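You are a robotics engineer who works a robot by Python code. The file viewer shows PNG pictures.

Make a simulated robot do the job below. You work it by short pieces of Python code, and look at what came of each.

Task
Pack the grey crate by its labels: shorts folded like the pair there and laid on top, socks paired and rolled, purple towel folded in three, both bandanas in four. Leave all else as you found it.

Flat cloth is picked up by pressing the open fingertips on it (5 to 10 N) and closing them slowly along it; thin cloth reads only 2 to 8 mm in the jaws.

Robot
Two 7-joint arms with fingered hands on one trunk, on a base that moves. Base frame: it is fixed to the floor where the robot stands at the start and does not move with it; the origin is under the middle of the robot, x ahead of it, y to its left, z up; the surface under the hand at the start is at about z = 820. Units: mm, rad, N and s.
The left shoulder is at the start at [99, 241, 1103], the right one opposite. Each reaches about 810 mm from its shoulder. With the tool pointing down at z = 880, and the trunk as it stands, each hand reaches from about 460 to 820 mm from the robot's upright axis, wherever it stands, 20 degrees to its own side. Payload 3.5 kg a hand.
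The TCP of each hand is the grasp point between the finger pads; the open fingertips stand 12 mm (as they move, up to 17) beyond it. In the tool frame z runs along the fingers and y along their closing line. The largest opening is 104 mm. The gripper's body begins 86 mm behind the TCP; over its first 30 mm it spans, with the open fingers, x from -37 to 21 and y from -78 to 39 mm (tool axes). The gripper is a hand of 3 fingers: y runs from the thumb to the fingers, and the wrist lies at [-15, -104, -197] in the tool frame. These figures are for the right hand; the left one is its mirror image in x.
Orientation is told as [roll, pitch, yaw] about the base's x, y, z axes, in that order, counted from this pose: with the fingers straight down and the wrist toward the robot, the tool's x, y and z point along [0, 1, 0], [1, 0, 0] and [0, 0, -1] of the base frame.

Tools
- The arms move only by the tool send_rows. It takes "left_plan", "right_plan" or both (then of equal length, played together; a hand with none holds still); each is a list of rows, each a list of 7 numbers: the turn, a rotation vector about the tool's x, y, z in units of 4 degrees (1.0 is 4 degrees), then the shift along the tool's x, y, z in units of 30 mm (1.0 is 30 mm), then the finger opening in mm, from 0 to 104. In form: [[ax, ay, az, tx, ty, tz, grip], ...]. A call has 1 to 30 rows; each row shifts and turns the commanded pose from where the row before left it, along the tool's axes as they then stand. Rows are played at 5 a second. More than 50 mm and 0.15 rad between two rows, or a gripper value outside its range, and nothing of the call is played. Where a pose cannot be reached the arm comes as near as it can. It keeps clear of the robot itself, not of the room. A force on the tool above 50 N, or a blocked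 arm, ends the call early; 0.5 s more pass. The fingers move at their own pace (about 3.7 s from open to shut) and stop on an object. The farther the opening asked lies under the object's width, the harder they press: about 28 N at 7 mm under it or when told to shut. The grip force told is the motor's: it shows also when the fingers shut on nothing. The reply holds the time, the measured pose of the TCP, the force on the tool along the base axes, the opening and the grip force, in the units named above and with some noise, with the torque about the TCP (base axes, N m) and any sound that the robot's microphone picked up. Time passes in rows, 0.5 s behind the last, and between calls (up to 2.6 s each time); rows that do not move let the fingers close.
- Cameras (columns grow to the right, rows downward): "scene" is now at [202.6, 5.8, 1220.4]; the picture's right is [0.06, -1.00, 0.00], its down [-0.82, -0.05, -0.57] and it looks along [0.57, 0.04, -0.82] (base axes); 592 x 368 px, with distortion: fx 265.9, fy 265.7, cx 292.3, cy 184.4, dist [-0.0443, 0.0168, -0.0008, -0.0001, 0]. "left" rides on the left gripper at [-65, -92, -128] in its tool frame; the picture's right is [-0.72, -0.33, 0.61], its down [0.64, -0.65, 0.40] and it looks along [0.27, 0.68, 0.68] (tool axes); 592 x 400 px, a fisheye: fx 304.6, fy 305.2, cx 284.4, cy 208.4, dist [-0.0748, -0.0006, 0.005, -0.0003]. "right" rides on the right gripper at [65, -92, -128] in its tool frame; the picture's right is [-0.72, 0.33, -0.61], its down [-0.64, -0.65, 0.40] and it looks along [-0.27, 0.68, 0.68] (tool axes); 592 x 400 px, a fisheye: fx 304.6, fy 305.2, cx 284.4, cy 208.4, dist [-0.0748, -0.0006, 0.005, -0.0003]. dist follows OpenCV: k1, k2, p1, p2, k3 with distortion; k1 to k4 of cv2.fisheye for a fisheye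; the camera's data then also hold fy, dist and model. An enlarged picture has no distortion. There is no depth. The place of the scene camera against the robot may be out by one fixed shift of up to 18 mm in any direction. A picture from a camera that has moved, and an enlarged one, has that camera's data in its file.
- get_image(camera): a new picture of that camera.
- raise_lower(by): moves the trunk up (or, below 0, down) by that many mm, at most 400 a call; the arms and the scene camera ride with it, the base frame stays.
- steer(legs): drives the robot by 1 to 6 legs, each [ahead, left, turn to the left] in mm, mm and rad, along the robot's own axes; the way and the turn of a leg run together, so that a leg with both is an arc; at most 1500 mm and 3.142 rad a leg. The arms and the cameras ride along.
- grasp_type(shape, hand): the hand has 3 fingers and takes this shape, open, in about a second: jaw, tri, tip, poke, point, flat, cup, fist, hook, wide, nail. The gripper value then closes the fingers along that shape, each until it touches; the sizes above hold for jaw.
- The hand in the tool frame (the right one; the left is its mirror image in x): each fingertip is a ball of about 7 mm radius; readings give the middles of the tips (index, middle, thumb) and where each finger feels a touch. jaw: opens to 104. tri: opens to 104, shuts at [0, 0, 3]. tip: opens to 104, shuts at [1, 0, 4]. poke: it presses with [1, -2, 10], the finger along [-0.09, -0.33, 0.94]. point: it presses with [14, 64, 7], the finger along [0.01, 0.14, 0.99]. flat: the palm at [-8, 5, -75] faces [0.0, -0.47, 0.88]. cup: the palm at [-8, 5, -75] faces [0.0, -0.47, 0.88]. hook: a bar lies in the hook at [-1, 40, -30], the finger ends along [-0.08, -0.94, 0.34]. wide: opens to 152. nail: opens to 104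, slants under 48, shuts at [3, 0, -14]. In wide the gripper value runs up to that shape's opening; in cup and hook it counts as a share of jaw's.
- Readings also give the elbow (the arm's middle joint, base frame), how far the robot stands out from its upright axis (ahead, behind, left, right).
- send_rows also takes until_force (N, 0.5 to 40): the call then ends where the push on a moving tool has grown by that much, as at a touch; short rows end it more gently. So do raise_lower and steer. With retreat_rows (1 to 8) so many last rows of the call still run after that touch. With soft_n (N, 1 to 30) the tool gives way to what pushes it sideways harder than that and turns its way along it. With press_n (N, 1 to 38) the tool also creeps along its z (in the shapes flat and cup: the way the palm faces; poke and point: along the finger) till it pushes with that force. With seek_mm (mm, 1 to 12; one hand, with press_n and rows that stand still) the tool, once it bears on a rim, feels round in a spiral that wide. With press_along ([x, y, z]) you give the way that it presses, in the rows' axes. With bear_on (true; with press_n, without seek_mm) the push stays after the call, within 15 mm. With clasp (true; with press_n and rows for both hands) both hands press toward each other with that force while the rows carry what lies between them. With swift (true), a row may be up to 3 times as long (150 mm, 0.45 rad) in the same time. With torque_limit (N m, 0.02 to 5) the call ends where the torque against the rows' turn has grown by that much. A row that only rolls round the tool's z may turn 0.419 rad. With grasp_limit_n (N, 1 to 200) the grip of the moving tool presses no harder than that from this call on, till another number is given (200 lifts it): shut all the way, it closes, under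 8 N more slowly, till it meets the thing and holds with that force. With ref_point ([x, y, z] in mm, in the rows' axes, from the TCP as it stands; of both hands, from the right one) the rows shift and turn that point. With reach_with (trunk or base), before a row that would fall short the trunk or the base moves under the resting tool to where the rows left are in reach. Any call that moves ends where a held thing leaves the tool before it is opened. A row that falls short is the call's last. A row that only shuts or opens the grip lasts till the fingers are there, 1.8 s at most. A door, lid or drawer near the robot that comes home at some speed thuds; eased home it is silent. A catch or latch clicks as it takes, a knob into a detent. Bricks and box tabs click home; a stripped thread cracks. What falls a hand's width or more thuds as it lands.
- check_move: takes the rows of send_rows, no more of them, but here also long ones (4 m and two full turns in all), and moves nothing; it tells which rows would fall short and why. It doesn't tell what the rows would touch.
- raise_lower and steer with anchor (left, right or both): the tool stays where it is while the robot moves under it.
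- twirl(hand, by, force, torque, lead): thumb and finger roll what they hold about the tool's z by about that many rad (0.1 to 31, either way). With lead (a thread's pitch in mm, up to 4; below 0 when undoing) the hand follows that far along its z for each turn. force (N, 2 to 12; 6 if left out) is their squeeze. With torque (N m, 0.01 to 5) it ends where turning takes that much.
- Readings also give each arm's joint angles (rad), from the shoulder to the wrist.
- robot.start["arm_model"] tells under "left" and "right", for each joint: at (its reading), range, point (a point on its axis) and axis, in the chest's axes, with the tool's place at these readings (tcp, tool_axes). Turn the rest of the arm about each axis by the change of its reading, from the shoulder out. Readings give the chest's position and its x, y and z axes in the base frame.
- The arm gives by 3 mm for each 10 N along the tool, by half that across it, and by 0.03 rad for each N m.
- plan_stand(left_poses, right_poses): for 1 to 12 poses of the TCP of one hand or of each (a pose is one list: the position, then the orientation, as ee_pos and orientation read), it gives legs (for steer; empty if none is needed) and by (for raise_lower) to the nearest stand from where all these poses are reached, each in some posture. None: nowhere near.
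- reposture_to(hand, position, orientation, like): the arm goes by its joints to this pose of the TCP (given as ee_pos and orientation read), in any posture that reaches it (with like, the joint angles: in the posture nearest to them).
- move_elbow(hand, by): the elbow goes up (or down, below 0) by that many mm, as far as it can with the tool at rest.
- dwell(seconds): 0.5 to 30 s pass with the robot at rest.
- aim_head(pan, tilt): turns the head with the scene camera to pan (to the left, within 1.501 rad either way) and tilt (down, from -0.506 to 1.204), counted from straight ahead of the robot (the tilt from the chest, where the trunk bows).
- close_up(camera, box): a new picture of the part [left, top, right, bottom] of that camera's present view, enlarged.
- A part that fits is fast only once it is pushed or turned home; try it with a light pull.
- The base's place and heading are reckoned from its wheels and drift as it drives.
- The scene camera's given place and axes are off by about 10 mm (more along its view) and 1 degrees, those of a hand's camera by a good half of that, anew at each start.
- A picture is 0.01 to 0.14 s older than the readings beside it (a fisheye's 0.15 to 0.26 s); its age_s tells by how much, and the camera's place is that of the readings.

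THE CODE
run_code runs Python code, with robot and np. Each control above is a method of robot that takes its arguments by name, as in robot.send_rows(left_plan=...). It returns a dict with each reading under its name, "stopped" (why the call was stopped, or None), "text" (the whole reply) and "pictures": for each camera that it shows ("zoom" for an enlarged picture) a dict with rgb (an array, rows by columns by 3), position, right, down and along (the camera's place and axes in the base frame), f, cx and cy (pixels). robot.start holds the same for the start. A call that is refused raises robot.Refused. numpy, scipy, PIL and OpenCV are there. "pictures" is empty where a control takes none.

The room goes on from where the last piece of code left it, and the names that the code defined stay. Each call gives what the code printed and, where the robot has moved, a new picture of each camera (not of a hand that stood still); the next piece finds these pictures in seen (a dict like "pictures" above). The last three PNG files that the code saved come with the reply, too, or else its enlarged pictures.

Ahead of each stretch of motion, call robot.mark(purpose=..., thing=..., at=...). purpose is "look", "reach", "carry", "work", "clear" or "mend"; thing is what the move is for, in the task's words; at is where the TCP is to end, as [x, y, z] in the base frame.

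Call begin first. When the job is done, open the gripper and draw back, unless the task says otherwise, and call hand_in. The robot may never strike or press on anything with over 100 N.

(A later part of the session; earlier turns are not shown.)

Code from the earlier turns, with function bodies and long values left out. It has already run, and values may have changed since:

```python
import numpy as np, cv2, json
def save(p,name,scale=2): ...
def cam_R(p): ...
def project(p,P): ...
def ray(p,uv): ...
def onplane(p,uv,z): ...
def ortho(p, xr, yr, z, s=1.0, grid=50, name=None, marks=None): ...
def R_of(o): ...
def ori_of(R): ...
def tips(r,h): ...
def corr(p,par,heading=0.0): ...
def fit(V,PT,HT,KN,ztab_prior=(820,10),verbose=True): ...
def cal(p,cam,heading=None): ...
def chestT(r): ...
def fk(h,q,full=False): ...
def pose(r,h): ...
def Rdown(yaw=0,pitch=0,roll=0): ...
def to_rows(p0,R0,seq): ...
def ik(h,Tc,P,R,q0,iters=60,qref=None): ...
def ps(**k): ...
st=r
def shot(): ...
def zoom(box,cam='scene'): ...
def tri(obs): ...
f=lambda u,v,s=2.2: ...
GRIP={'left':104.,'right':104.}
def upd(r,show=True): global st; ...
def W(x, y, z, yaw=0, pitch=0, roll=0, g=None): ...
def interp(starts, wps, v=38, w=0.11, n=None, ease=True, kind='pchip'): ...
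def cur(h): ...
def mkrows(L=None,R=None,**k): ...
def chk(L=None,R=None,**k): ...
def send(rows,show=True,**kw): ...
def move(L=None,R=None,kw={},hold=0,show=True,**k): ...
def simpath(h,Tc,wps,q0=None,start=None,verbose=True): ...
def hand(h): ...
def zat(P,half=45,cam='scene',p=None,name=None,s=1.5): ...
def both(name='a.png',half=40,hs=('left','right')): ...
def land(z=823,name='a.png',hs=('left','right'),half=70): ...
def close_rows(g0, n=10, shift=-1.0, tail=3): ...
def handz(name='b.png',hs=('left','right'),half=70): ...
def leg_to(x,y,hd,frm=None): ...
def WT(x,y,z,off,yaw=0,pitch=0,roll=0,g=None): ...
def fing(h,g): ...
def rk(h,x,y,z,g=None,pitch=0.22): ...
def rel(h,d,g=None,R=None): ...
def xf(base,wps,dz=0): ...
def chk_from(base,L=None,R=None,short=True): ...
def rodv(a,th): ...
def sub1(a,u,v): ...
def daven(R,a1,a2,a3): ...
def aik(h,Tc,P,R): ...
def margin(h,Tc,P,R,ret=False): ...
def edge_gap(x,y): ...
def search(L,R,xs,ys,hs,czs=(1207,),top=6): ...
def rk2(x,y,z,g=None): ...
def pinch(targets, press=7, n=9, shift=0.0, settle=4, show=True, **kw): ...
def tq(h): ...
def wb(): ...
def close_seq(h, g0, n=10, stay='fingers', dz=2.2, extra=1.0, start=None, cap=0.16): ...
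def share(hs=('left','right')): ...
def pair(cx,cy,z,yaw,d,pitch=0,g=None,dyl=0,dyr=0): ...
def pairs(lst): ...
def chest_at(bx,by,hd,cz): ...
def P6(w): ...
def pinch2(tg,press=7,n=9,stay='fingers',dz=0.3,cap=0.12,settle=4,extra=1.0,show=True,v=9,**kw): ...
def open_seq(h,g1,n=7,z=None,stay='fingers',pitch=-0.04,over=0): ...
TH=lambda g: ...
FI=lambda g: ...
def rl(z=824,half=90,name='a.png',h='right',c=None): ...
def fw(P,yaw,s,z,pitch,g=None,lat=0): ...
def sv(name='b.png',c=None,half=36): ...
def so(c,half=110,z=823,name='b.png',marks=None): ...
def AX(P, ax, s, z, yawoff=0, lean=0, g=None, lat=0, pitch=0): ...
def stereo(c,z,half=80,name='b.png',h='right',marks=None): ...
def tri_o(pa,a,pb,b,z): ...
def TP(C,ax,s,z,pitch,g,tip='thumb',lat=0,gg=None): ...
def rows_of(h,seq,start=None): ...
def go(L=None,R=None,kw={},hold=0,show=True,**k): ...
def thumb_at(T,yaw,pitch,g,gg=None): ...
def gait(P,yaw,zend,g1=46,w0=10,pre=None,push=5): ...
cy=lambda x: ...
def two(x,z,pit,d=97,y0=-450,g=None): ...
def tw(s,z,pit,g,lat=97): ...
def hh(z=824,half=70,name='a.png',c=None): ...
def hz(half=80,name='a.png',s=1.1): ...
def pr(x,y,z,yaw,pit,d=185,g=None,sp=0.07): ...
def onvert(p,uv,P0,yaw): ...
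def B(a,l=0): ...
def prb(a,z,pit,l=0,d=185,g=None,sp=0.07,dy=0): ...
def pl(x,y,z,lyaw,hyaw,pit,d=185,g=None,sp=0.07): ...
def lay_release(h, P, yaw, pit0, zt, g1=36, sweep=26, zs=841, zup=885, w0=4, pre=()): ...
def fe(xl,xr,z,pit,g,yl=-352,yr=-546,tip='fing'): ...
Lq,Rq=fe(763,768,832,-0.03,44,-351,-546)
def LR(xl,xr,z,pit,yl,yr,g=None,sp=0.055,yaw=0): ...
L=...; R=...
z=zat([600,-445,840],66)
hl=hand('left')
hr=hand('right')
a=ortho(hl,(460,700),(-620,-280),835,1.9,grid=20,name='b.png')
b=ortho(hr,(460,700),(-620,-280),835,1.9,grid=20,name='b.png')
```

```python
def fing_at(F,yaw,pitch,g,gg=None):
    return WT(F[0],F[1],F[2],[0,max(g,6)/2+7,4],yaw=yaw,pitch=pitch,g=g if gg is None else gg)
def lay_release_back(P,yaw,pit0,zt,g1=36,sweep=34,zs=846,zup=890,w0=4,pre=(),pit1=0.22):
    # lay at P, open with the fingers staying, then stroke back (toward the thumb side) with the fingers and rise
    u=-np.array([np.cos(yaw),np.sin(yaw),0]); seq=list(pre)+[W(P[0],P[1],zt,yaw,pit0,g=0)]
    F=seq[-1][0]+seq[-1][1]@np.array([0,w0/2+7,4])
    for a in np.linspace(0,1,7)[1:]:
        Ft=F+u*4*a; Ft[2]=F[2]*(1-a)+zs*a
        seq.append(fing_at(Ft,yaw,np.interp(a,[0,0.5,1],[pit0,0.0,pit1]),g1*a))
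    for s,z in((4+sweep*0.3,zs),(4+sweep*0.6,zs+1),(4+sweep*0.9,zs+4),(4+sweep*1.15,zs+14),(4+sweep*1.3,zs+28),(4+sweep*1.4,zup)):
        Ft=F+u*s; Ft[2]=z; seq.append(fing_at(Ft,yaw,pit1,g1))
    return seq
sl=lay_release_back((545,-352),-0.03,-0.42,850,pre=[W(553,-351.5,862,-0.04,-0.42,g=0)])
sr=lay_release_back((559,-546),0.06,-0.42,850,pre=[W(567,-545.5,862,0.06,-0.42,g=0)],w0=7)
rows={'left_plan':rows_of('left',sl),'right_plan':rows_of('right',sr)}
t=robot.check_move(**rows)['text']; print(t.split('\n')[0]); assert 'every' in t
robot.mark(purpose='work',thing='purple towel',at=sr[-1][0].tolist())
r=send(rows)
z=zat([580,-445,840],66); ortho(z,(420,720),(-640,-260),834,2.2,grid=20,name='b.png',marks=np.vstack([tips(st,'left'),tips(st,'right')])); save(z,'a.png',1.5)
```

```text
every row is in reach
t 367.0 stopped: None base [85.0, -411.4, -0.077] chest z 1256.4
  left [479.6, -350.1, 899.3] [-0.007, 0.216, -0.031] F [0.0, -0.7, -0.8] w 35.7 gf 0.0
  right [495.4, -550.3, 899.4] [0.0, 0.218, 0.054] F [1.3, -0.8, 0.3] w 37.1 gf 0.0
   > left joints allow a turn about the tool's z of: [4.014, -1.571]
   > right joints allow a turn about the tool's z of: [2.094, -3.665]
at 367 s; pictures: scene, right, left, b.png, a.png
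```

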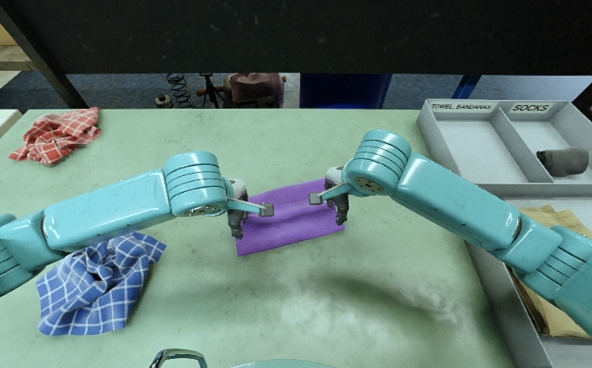

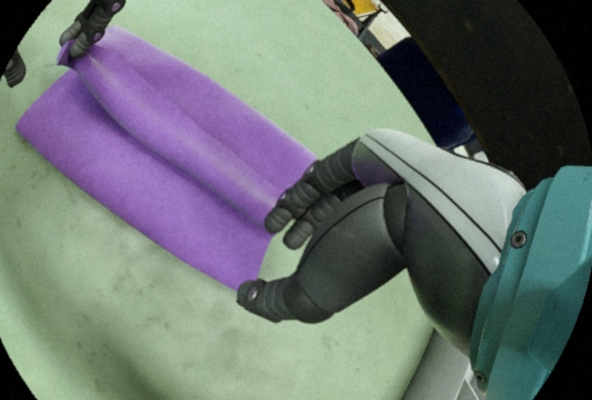

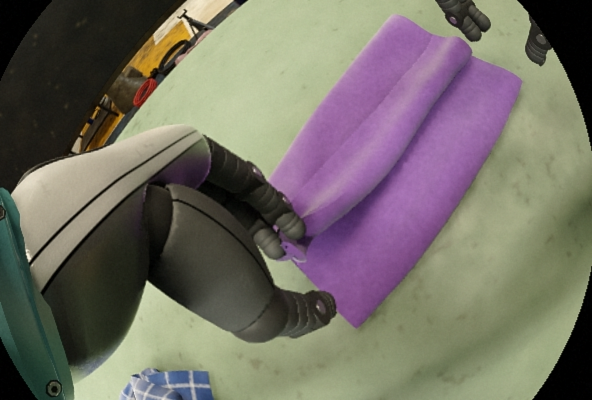

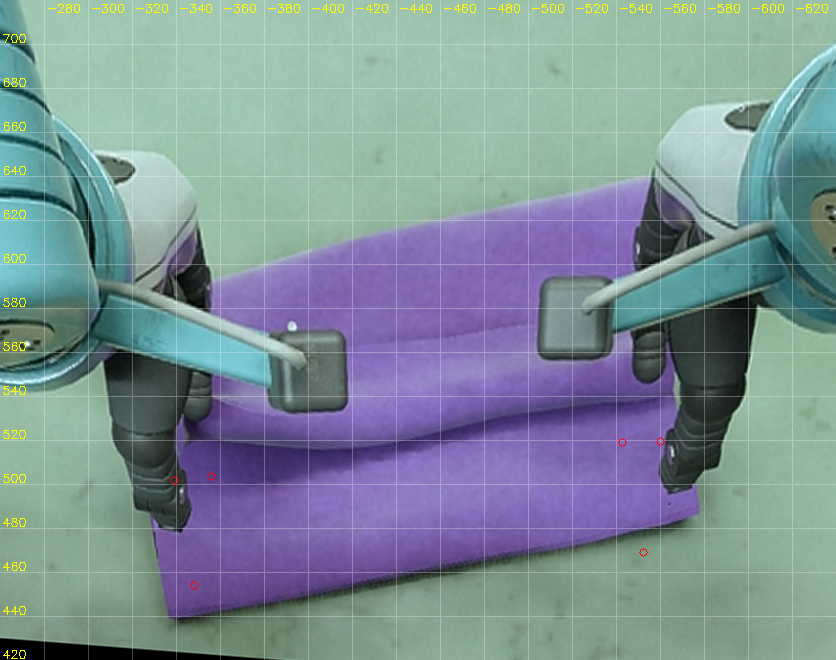

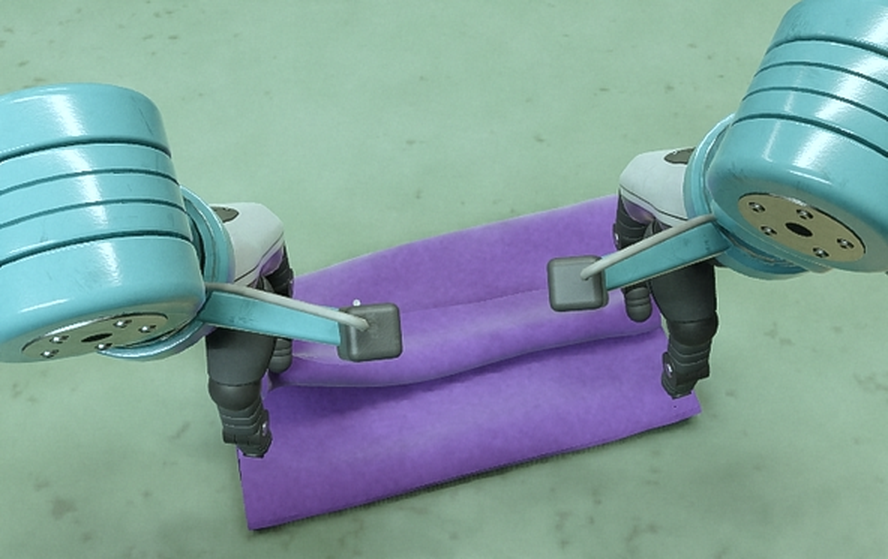

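```python
T=tips(st,'left'); print(np.round(T)); print(st['left_fingertips'])
a=zat(T[0],50,cam='left')['rgb']; b=zat(T[0],45,cam='right')['rgb']
save((255*(np.hstack([a,b])/255.)**0.7).astype(np.uint8),'a.png',1.15)
a=zat([550,-560,845],45,cam='left')['rgb']; b=zat([500,-345,870],20)['rgb']
print(a.shape,b.shape); save((255*(a/255.)**0.7).astype(np.uint8),'b.png',1.15); save((255*(b/255.)**0.7).astype(np.uint8),'c.png',1.15)
```

```text
[[ 503. -356.  890.]
 [ 501. -339.  890.]
 [ 454. -348.  902.]]
[[-5.3, 25.4, 4.1], [11.3, 22.9, 4.0], [1.1, -25.9, 2.8]]
(592, 592, 3) (373, 592, 3)
at 367 s; pictures: a.png, b.png, c.png
```

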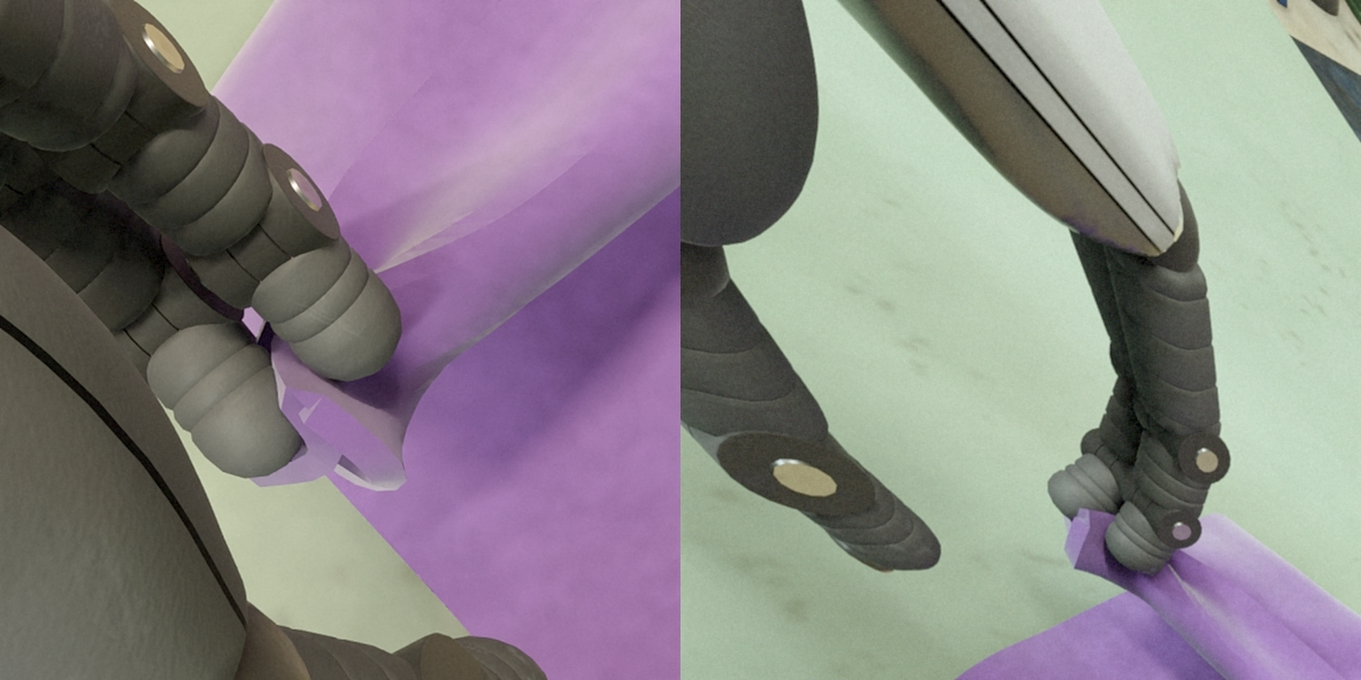

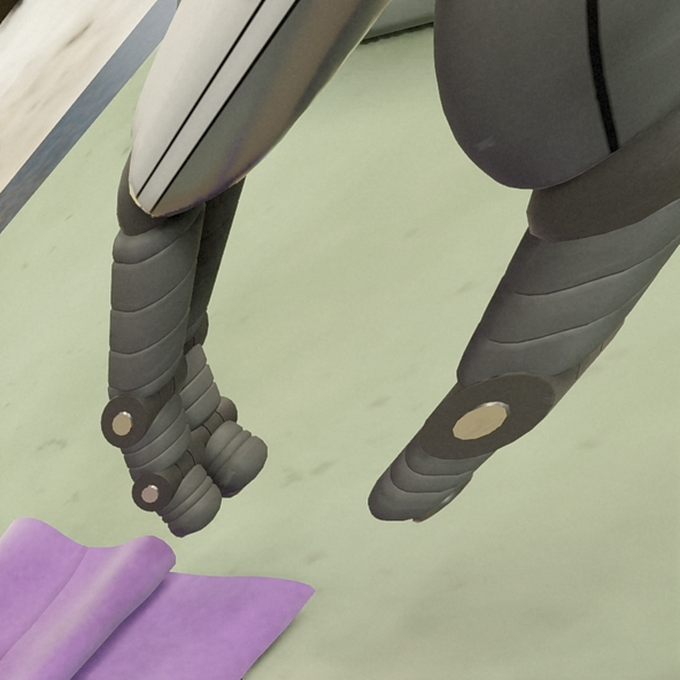

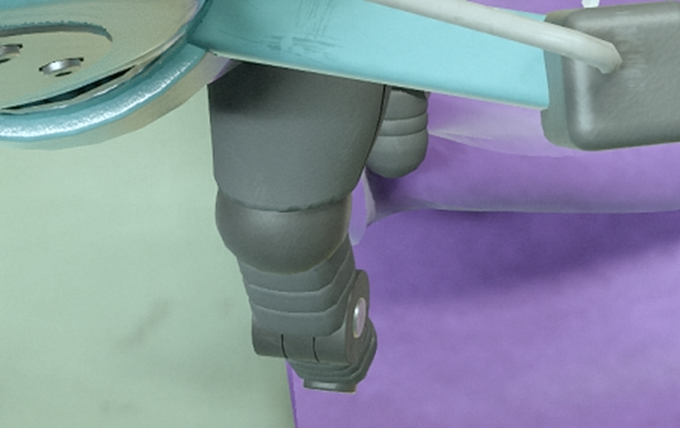

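```python
robot.mark(purpose='mend',thing='purple towel',at=st['left_ee_pos'])
r=upd(robot.grasp_type(shape='point',hand='left'))
print(st['left_fingertips'])
z=zat([560,-445,840],66); save(z,'a.png',1.5)
```

```text
t 368.8 stopped: None base [85.0, -411.4, -0.077] chest z 1256.4
  left [479.6, -350.0, 899.1] [-0.007, 0.218, -0.031] F [0.4, -0.5, -0.6] w 0.0 gf 0.1
  right [495.5, -550.1, 899.1] [0.0, 0.22, 0.054] F [1.1, -0.8, -0.1] w 37.1 gf 0.1
[[-14.1, 62.8, 0.0], [10.1, -7.4, -51.7], [-18.3, 32.7, -27.3]]
at 369 s; pictures: scene, left, a.png
```

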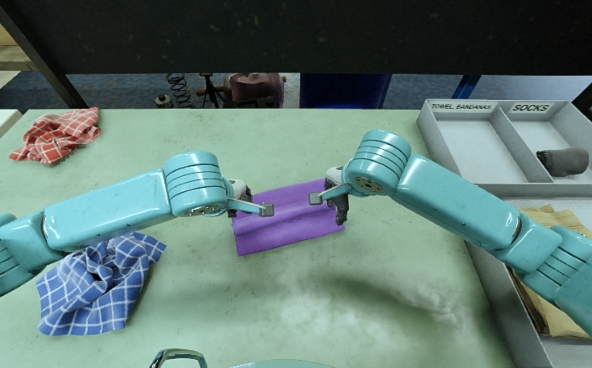

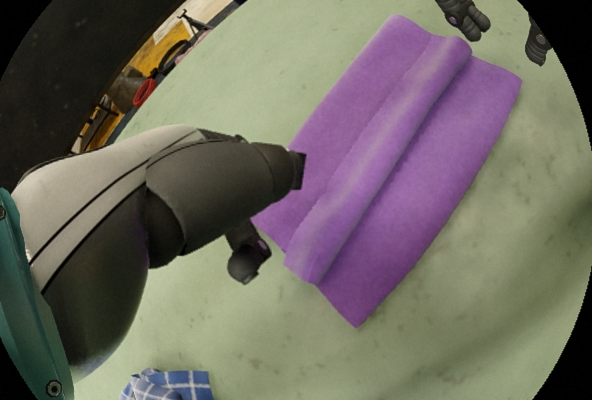

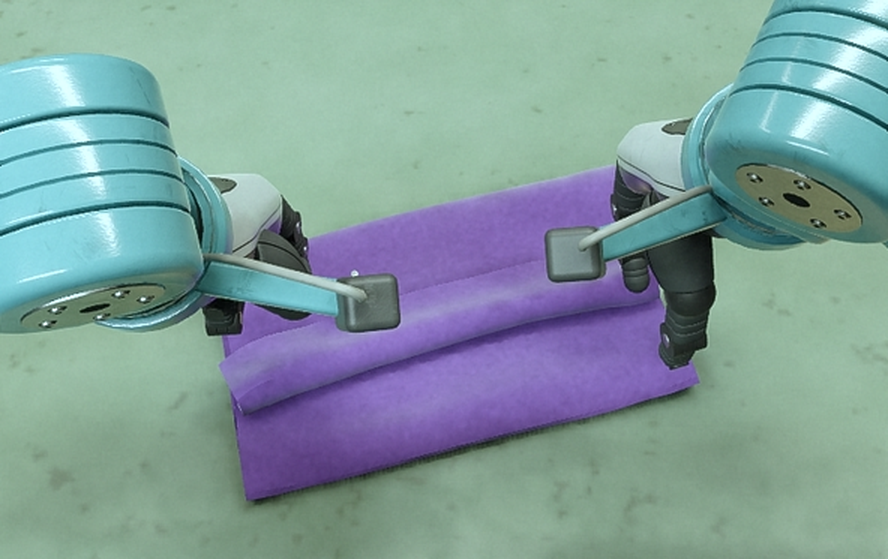

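```python
z=zat([540,-445,840],66); hl=hand('left'); hr=hand('right')
ims=[ortho(p_,(420,680),(-620,-290),838,2.0,grid=20,name='a.png') for p_ in(z,hl,hr)]
save(np.hstack(ims[:2]),'a.png',1); save(ims[2],'c.png',1)
a=zat([520,-335,845],45,cam='right')['rgb']; b=zat([550,-560,845],40,cam='left')['rgb']
save((255*(np.hstack([a,b])/255.)**0.8).astype(np.uint8),'b.png',1.15)
```

```text
at 369 s; pictures: a.png, c.png, b.png
```

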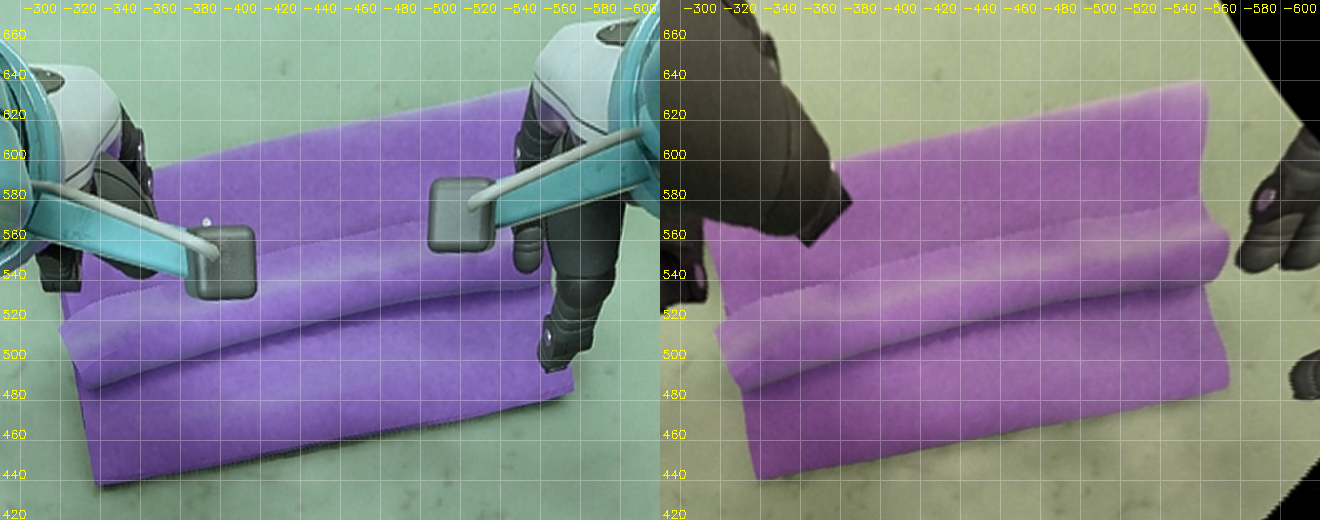

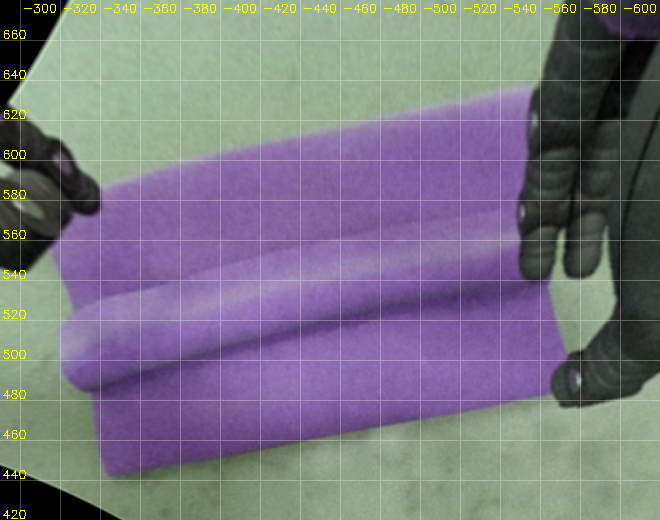

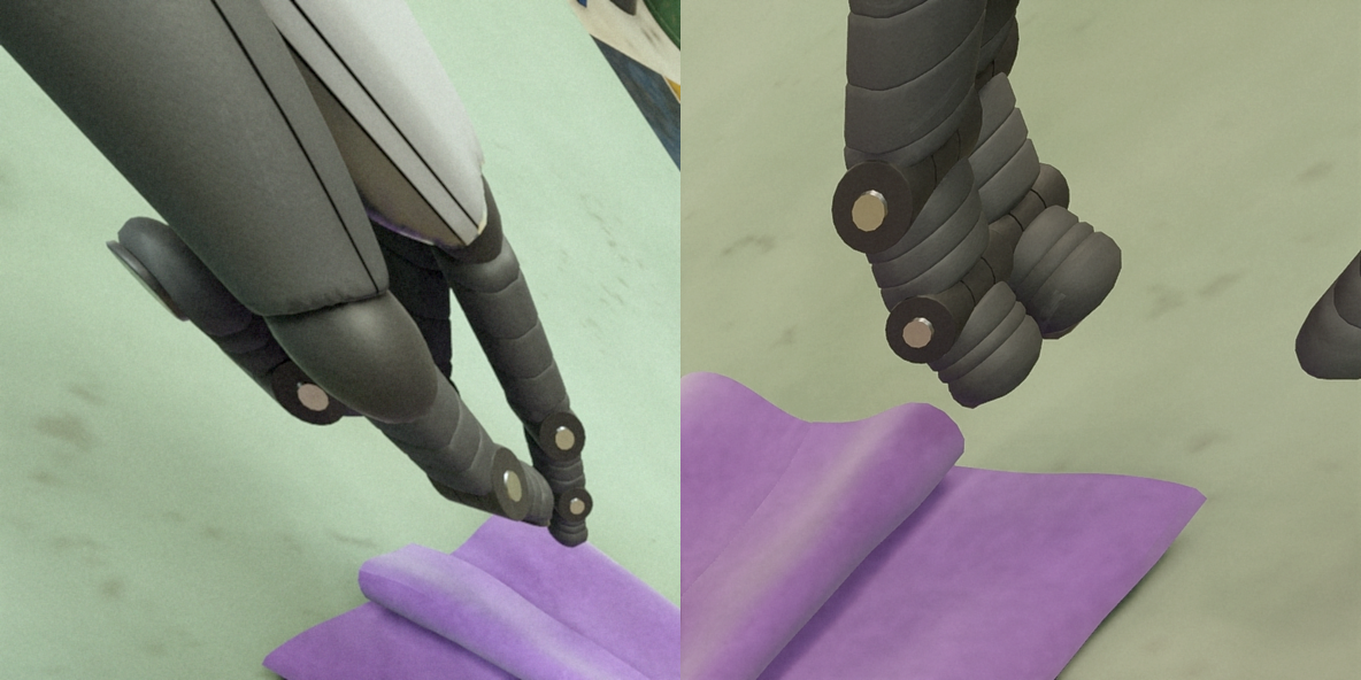

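```python
robot.mark(purpose='mend',thing='purple towel',at=[515,-446,845])
r=upd(robot.grasp_type(shape='jaw',hand='left'),False); GRIP['left']=st['left_width']; print(st['left_width'])
F0=(464,-456); ax=0.19
def rk(g,zt,zf,s=-10):
    pit=-np.arcsin((zf-zt+1.5)/(g+15)); return TP(F0,ax,s,zt,pit,g)
R=[rk(70,890,895,-2),rk(100,868,880,-12),rk(102,845,857,-12)]
L=[W(485,-270,925,-0.06,0.1,g=80),W(490,-215,950,-0.08,0.0,g=60),W(495,-190,960,-0.08,0.0,g=46)]
r=go(L,R,v=24,hold=2)
print(np.round(tips(st,'right')))
rl(838,90,'a.png',c=[520,-445])
```

```text
94.5
9 rows: every row is in reach
t 372.6 stopped: None base [85.0, -411.4, -0.077] chest z 1256.4
  left [494.9, -190.5, 961.3] [0.002, 0.0, -0.08] F [0.0, -1.0, -0.5] w 45.8 gf 0.0
  right [508.5, -447.3, 854.5] [0.002, -0.115, 0.194] F [-0.4, -0.6, -0.1] w 102.5 gf 0.0
   > left joints allow a turn about the tool's z of: [4.189, -1.571]
   > right joints allow a turn about the tool's z of: [1.222, -4.014]
[[ 562. -431.  857.]
 [ 567. -447.  857.]
 [ 451. -459.  846.]]
at 373 s; pictures: scene, right, left, a.png
```

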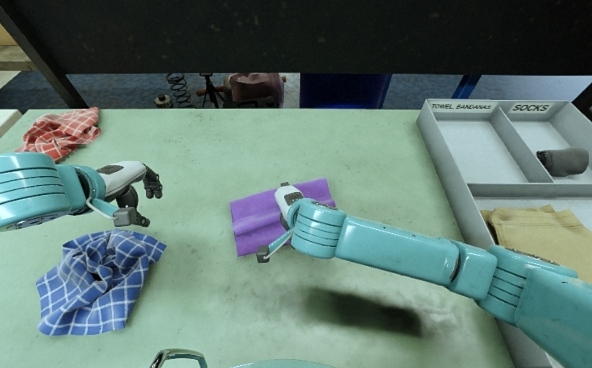

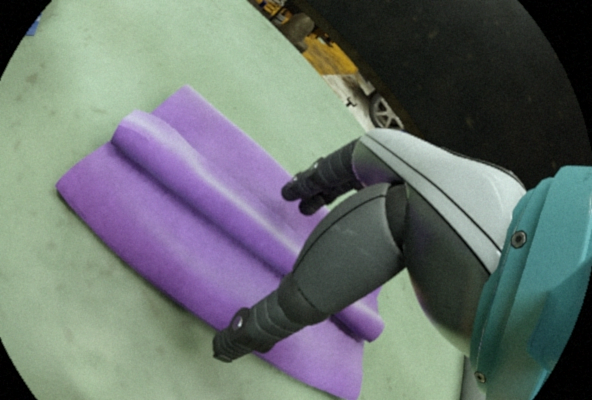

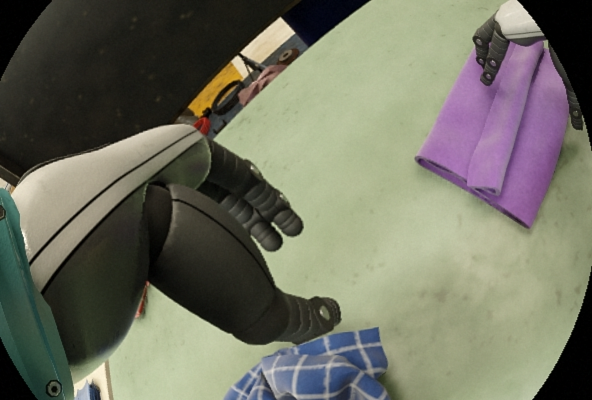

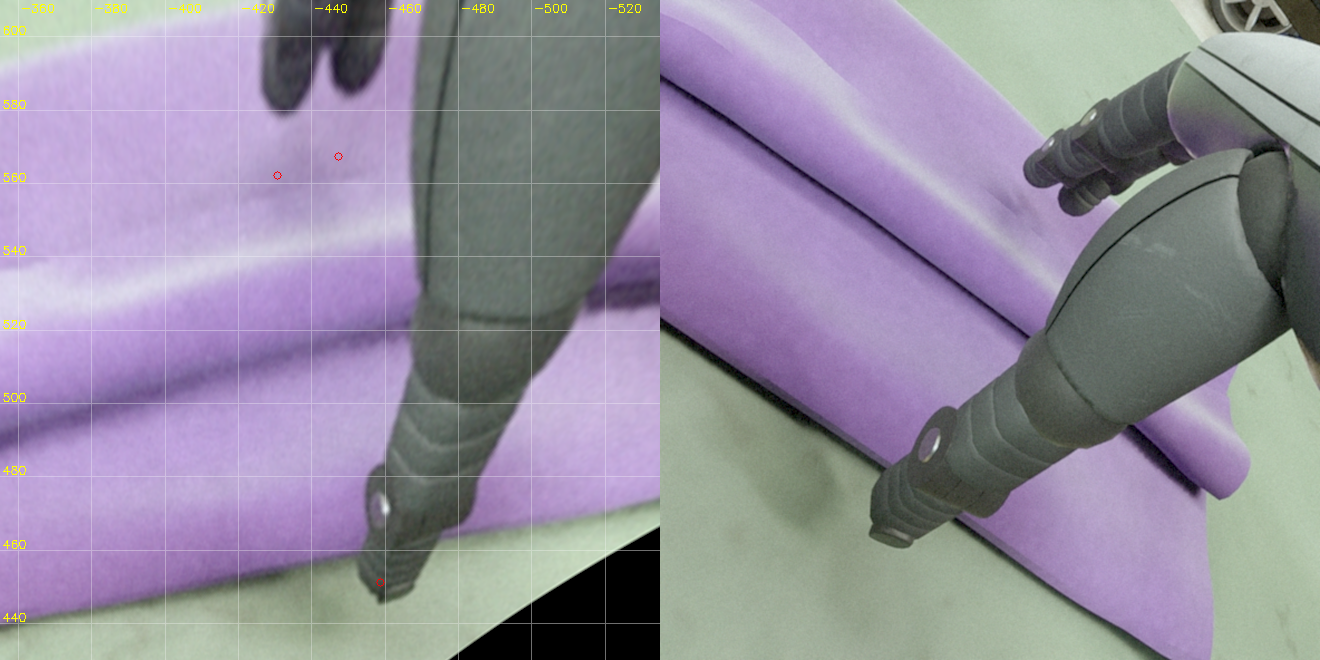

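```python
seq=[rk(104,838,850,-9),rk(104,832.5,844,-8)]
for g in np.linspace(98,30,12): seq.append(rk(g,832.5,np.interp(g,[30,55,98],[847,843.5,843.5]),-8))
seq+=[seq[-1]]
robot.mark(purpose='mend',thing='purple towel',at=seq[-1][0].tolist())
r=send({'right_plan':rows_of('right',seq)})
print(np.round(tips(st,'right')))
z=zat([530,-445,840],90,cam='left'); save(z,'a.png',1.3)
```

```text
t 376.0 stopped: None base [85.0, -411.4, -0.077] chest z 1256.4
  left [494.9, -190.6, 961.3] [0.002, 0.0, -0.08] F [0.2, -1.0, -0.8] w 45.8 gf 0.0
  right [477.3, -453.4, 843.0] [0.002, -0.363, 0.187] F [-1.4, -0.3, -0.1] w 29.7 gf 0.1
   > right joints allow a turn about the tool's z of: [1.222, -1.745]
[[ 494. -444.  847.]
 [ 500. -461.  847.]
 [ 461. -456.  835.]]
at 376 s; pictures: scene, right, a.png
```

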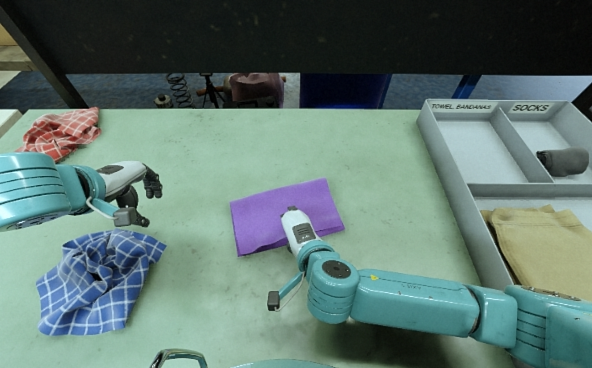

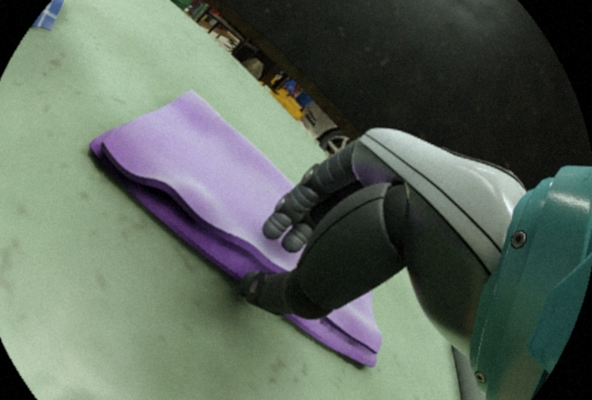

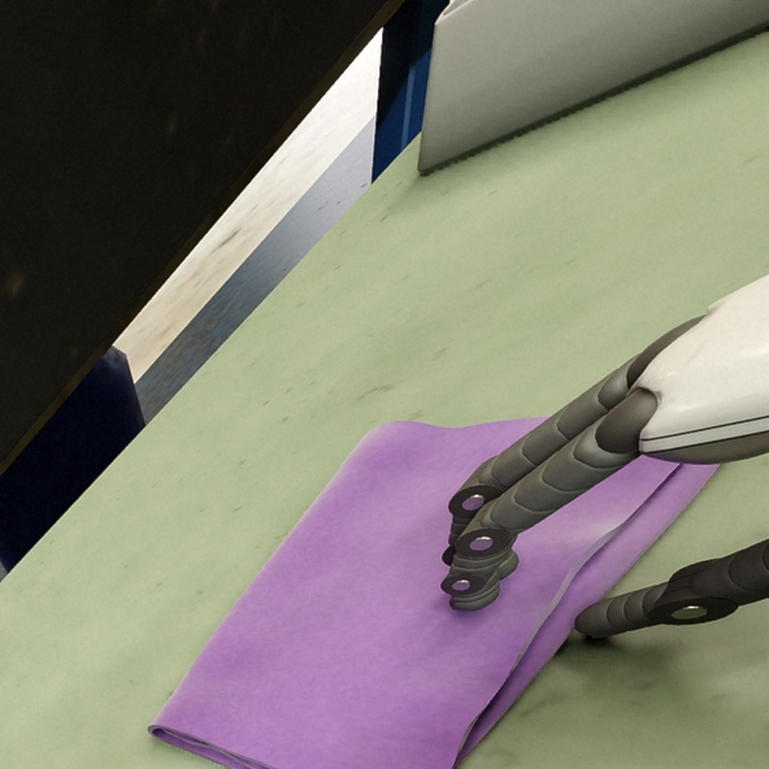

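```python
F2=(610,-438); ax=0.2
R=[rk(36,862,876,-4),TP(F2,ax,-30,882,0.0,50,tip='fing'),TP(F2,ax,13,856,0.1,56,tip='fing')]
robot.mark(purpose='reach',thing='purple towel',at=R[-1][0].tolist())
r=go(R=R,v=24,hold=1)
print(np.round(tips(st,'right')))
z=zat([540,-445,840],66); hl=hand('left'); hr=hand('right')
ims=[ortho(p_,(420,680),(-620,-290),836,2.0,grid=20,name='a.png',marks=tips(st,'right')) for p_ in(z,hr,hl)]
save(np.hstack(ims[:2]),'a.png',1)
z=zat([520,-335,835],50,cam='left'); save(z,'b.png',1.3)
```

```text
7 rows: every row is in reach
t 377.8 stopped: None base [85.0, -411.4, -0.077] chest z 1256.2
  left [495.0, -190.5, 961.2] [0.002, 0.0, -0.08] F [0.1, -1.1, -0.7] w 45.8 gf 0.0
  right [588.3, -439.2, 863.8] [-0.002, 0.105, 0.201] F [-0.1, -0.4, 0.8] w 54.2 gf 0.0
   > right joints allow a turn about the tool's z of: [1.396, -1.571]
[[ 620. -427.  856.]
 [ 624. -443.  856.]
 [ 554. -446.  865.]]
at 378 s; pictures: scene, right, a.png, b.png
```

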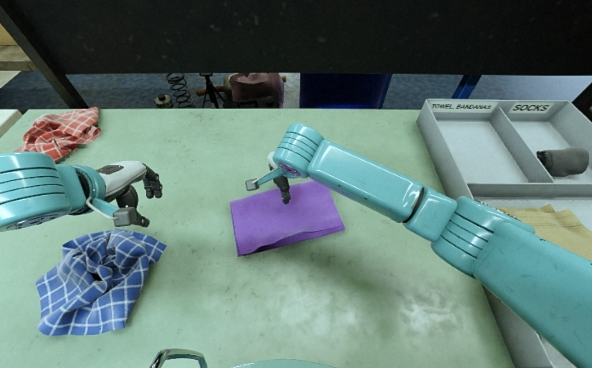

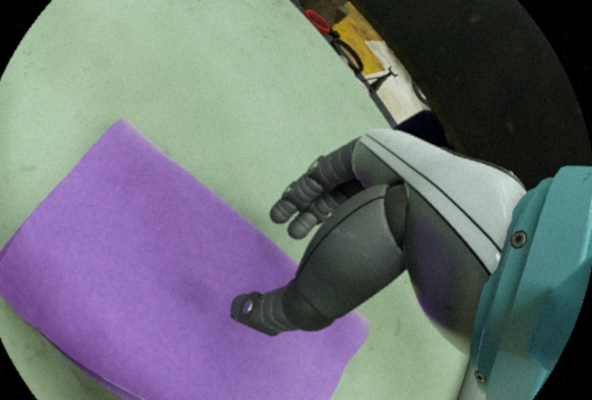

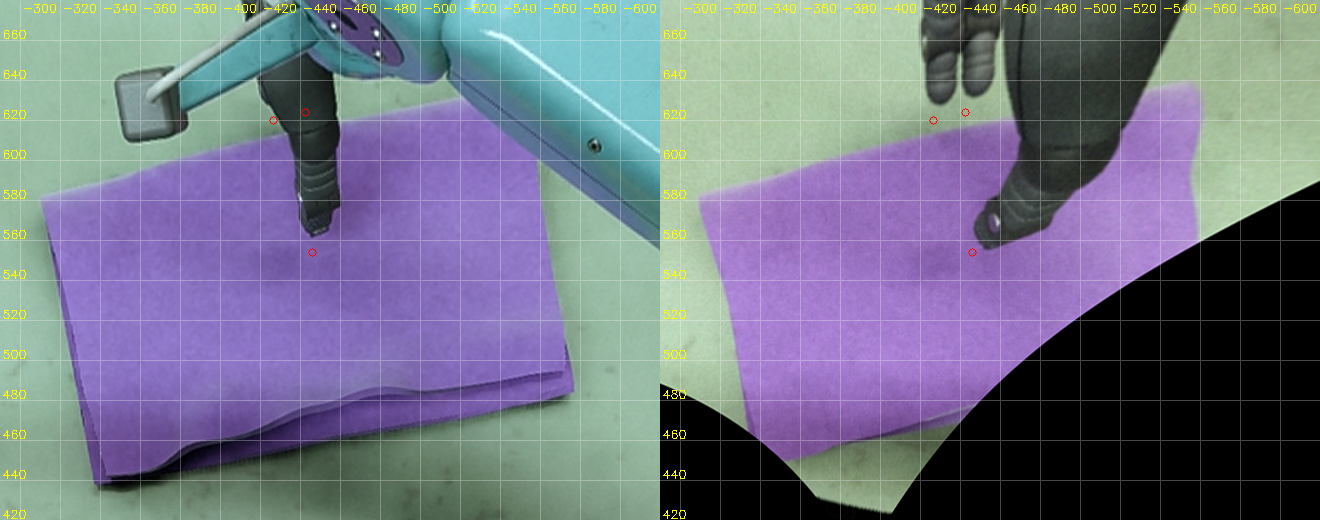

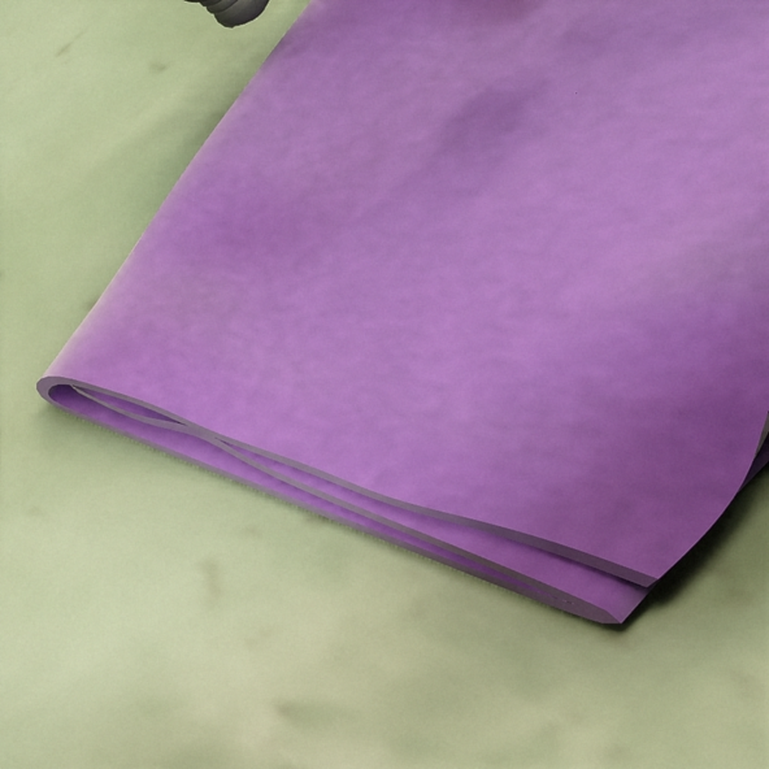

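```python
tg=TP(F2,ax,17,830.5,0.09,52,tip='fing')
robot.mark(purpose='reach',thing='purple towel',at=tg[0].tolist())
r=go(R=[TP(F2,ax,18,842,0.09,52,tip='fing')],v=10,ease=False,show=False)
r=pinch2({'right':tg},press=7,n=10,stay='thumb',dz=-6.5,cap=0.22,settle=2)
print(np.round(tips(st,'right')))
rl(835,90,'a.png'); z=zat([560,-440,840],60,cam='left'); save(z,'b.png',1.3)
```

```text
2 rows: every row is in reach
t 382.5 stopped: None base [85.0, -411.5, -0.077] chest z 1256.2
  left [495.4, -190.8, 961.6] [0.002, 0.0, -0.08] F [0.1, -0.7, -0.7] w 45.8 gf 0.1
  right [572.8, -443.6, 835.4] [0.0, 0.211, 0.202] F [2.1, -2.2, 6.6] w 9.4 gf 28.4
   > right joints allow a turn about the tool's z of: [1.222, -1.396]
[[ 581. -434.  829.]
 [ 585. -452.  830.]
 [ 565. -442.  836.]]
at 383 s; pictures: scene, right, a.png, b.png
```

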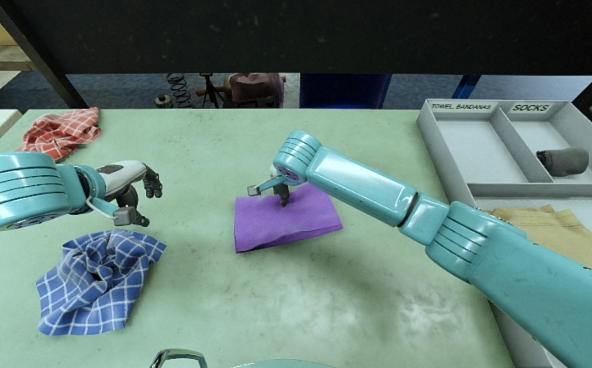

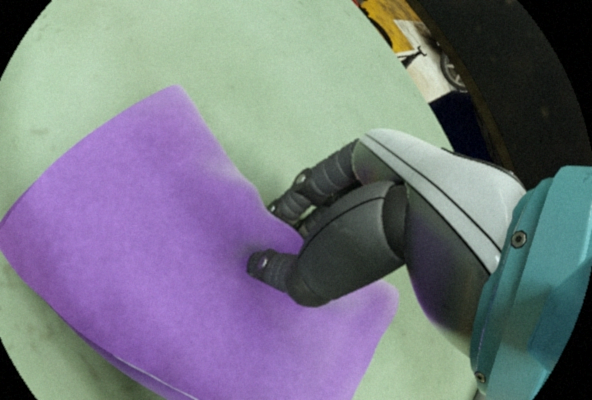

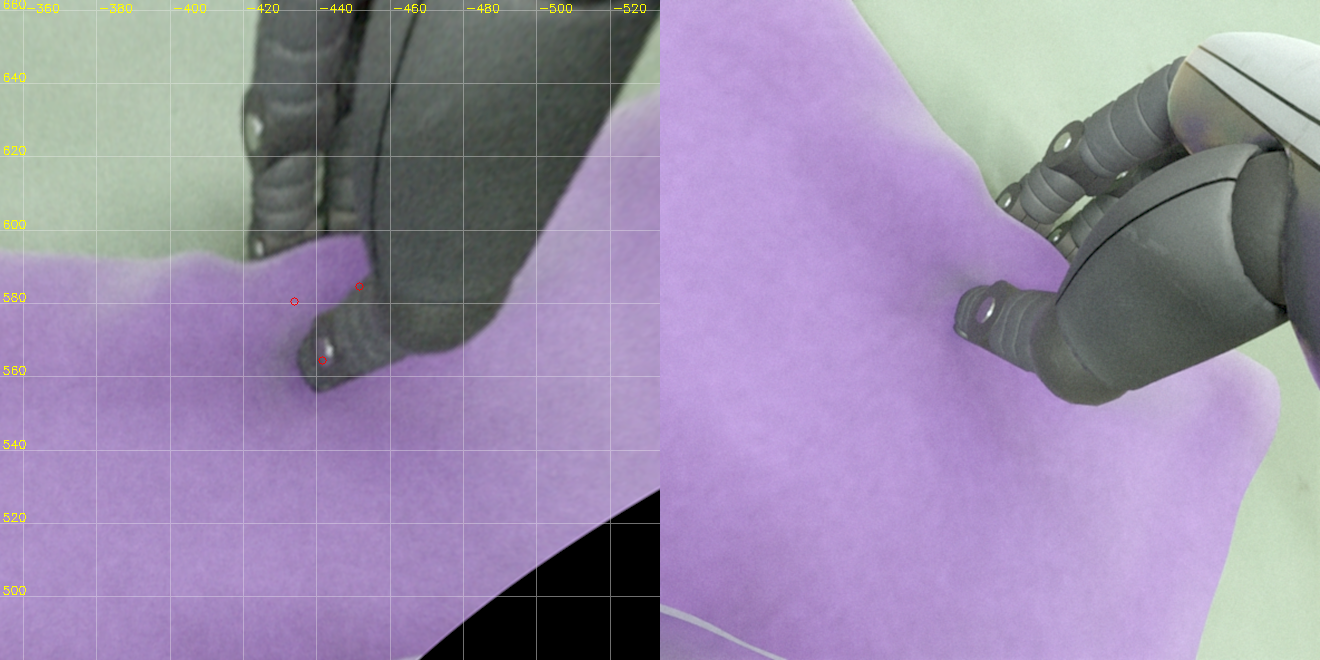

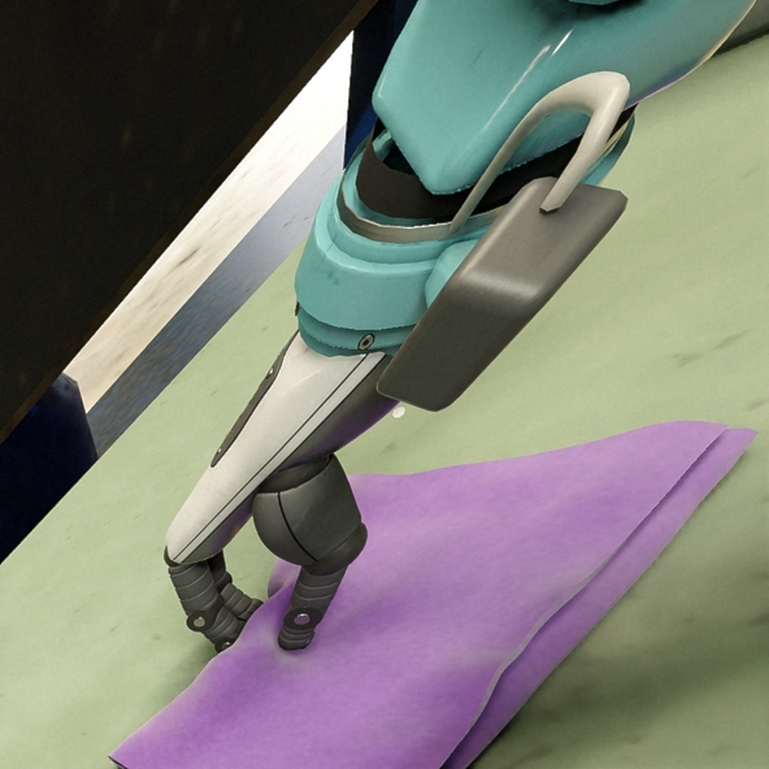

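```python
R=[W(578,-442,870,0.2,0.2,g=0),W(585,-442,950,0.22,0.15),W(590,-450,1060,0.4,0.1)]
robot.mark(purpose='carry',thing='purple towel',at=[700,-930,850])
r=go(R=R,v=26,hold=2)
z=zat([590,-450,990],110,cam='left'); save(z,'b.png',1.3)
z=zat([590,-450,990],70); save(z,'a.png',1.5)
```

```text
10 rows: every row is in reach
t 385.2 stopped: None base [85.0, -411.4, -0.077] chest z 1255.9
  left [495.6, -190.6, 961.4] [0.002, 0.0, -0.08] F [-0.1, -0.5, -0.4] w 45.8 gf 0.0
  right [590.2, -449.1, 1057.2] [-0.002, 0.107, 0.393] F [0.4, -0.4, -0.9] w 7.0 gf 28.1
   > right joints allow a turn about the tool's z of: [1.92, -1.745]
at 386 s; pictures: scene, right, b.png, a.png
```

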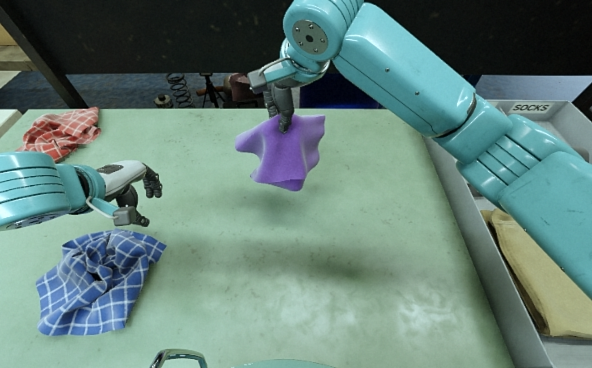

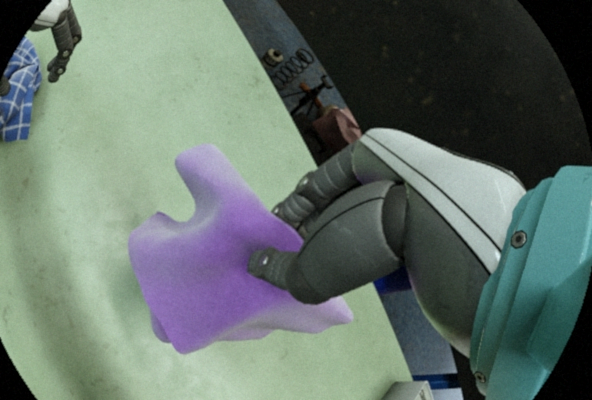

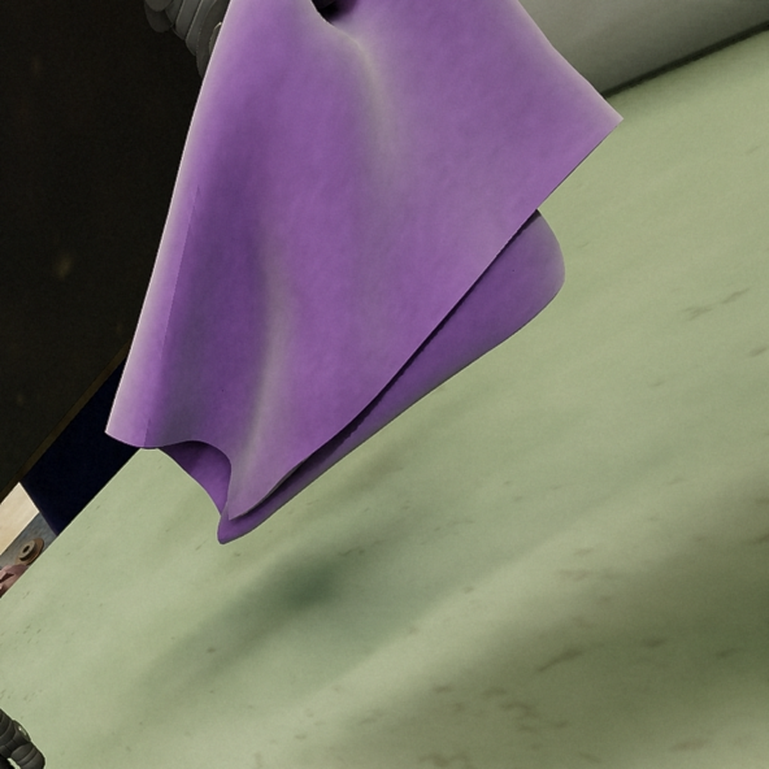

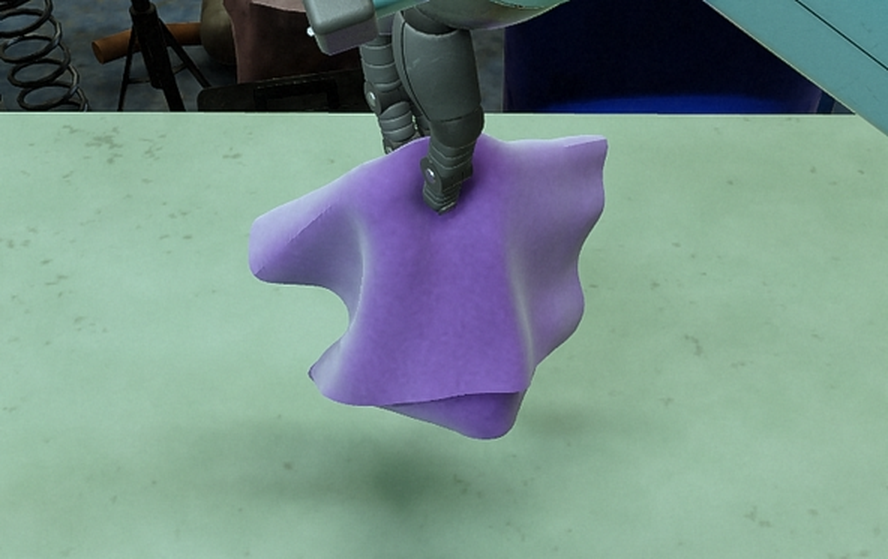

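```python
Rp=[W(695,-1090,1060,1.49,0.0),W(695,-1090,990,1.49,0.1),W(702,-1010,900,1.49,0.25),W(708,-940,843,1.49,0.25),W(708,-925,930,1.49,0.1)]
print(search(None,Rp,np.arange(0,121,30),np.arange(-1100,-699,50),np.arange(0.0,0.81,0.2),czs=(1256,),top=12))
for b in [(60,-850,0.4),(70,-800,0.3),(60,-900,0.45)]:
    Tc=chest_at(*b,1256); print(b,[round(float(margin('right',Tc,P,R)),2) for P,R,g in Rp])
```

```text
[(0.79, 90, -950, 0.6, 1256), (0.76, 60, -1000, 0.8, 1256), (0.74, 90, -900, 0.6, 1256), (0.74, 60, -950, 0.8, 1256), (0.72, 90, -1000, 0.8, 1256), (0.69, 90, -850, 0.6, 1256), (0.69, 90, -1050, 0.8, 1256), (0.68, 60, -900, 0.8, 1256), (0.65, 90, -950, 0.8, 1256), (0.65, 90, -1100, 0.8, 1256), (0.65, 30, -900, 0.8, 1256), (0.64, 90, -1000, 0.6, 1256)]
(60, -850, 0.4) [0.64, 0.65, 0.55, 0.29, 0.55]
(70, -800, 0.3) [0.43, 0.45, 0.43, 0.22, 0.47]
(60, -900, 0.45) [0.72, 0.81, 0.64, 0.32, 0.6]
at 386 s; pictures: none, as the robot has not moved
```

```python
robot.mark(purpose='carry',thing='purple towel',at=[700,-940,845])
r=upd(robot.steer(legs=[leg_to(45,-880,0.5)]))
r=upd(robot.aim_head(pan=-0.55,tilt=0.9),False)
p=shot(); save(p,'a.png',2)
a=ortho(p,(480,940),(-1360,-800),880,1.3,grid=50,name='b.png'); b=ortho(p,(480,940),(-1360,-800),823,1.3,grid=50,name='b.png')
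save(np.hstack([a,b]),'b.png',1)
```

```text
t 389.3 stopped: None base [45.5, -871.2, 0.536] chest z 1255.9
  left [256.7, -453.2, 961.0] [0.002, 0.0, 0.527] F [0.3, -0.4, 0.0] w 45.8 gf 0.0
  right [481.7, -611.7, 1056.4] [-0.002, 0.108, 0.998] F [0.5, -0.3, -0.6] w 5.6 gf 27.9
at 391 s; pictures: scene, right, left, a.png, b.png
```

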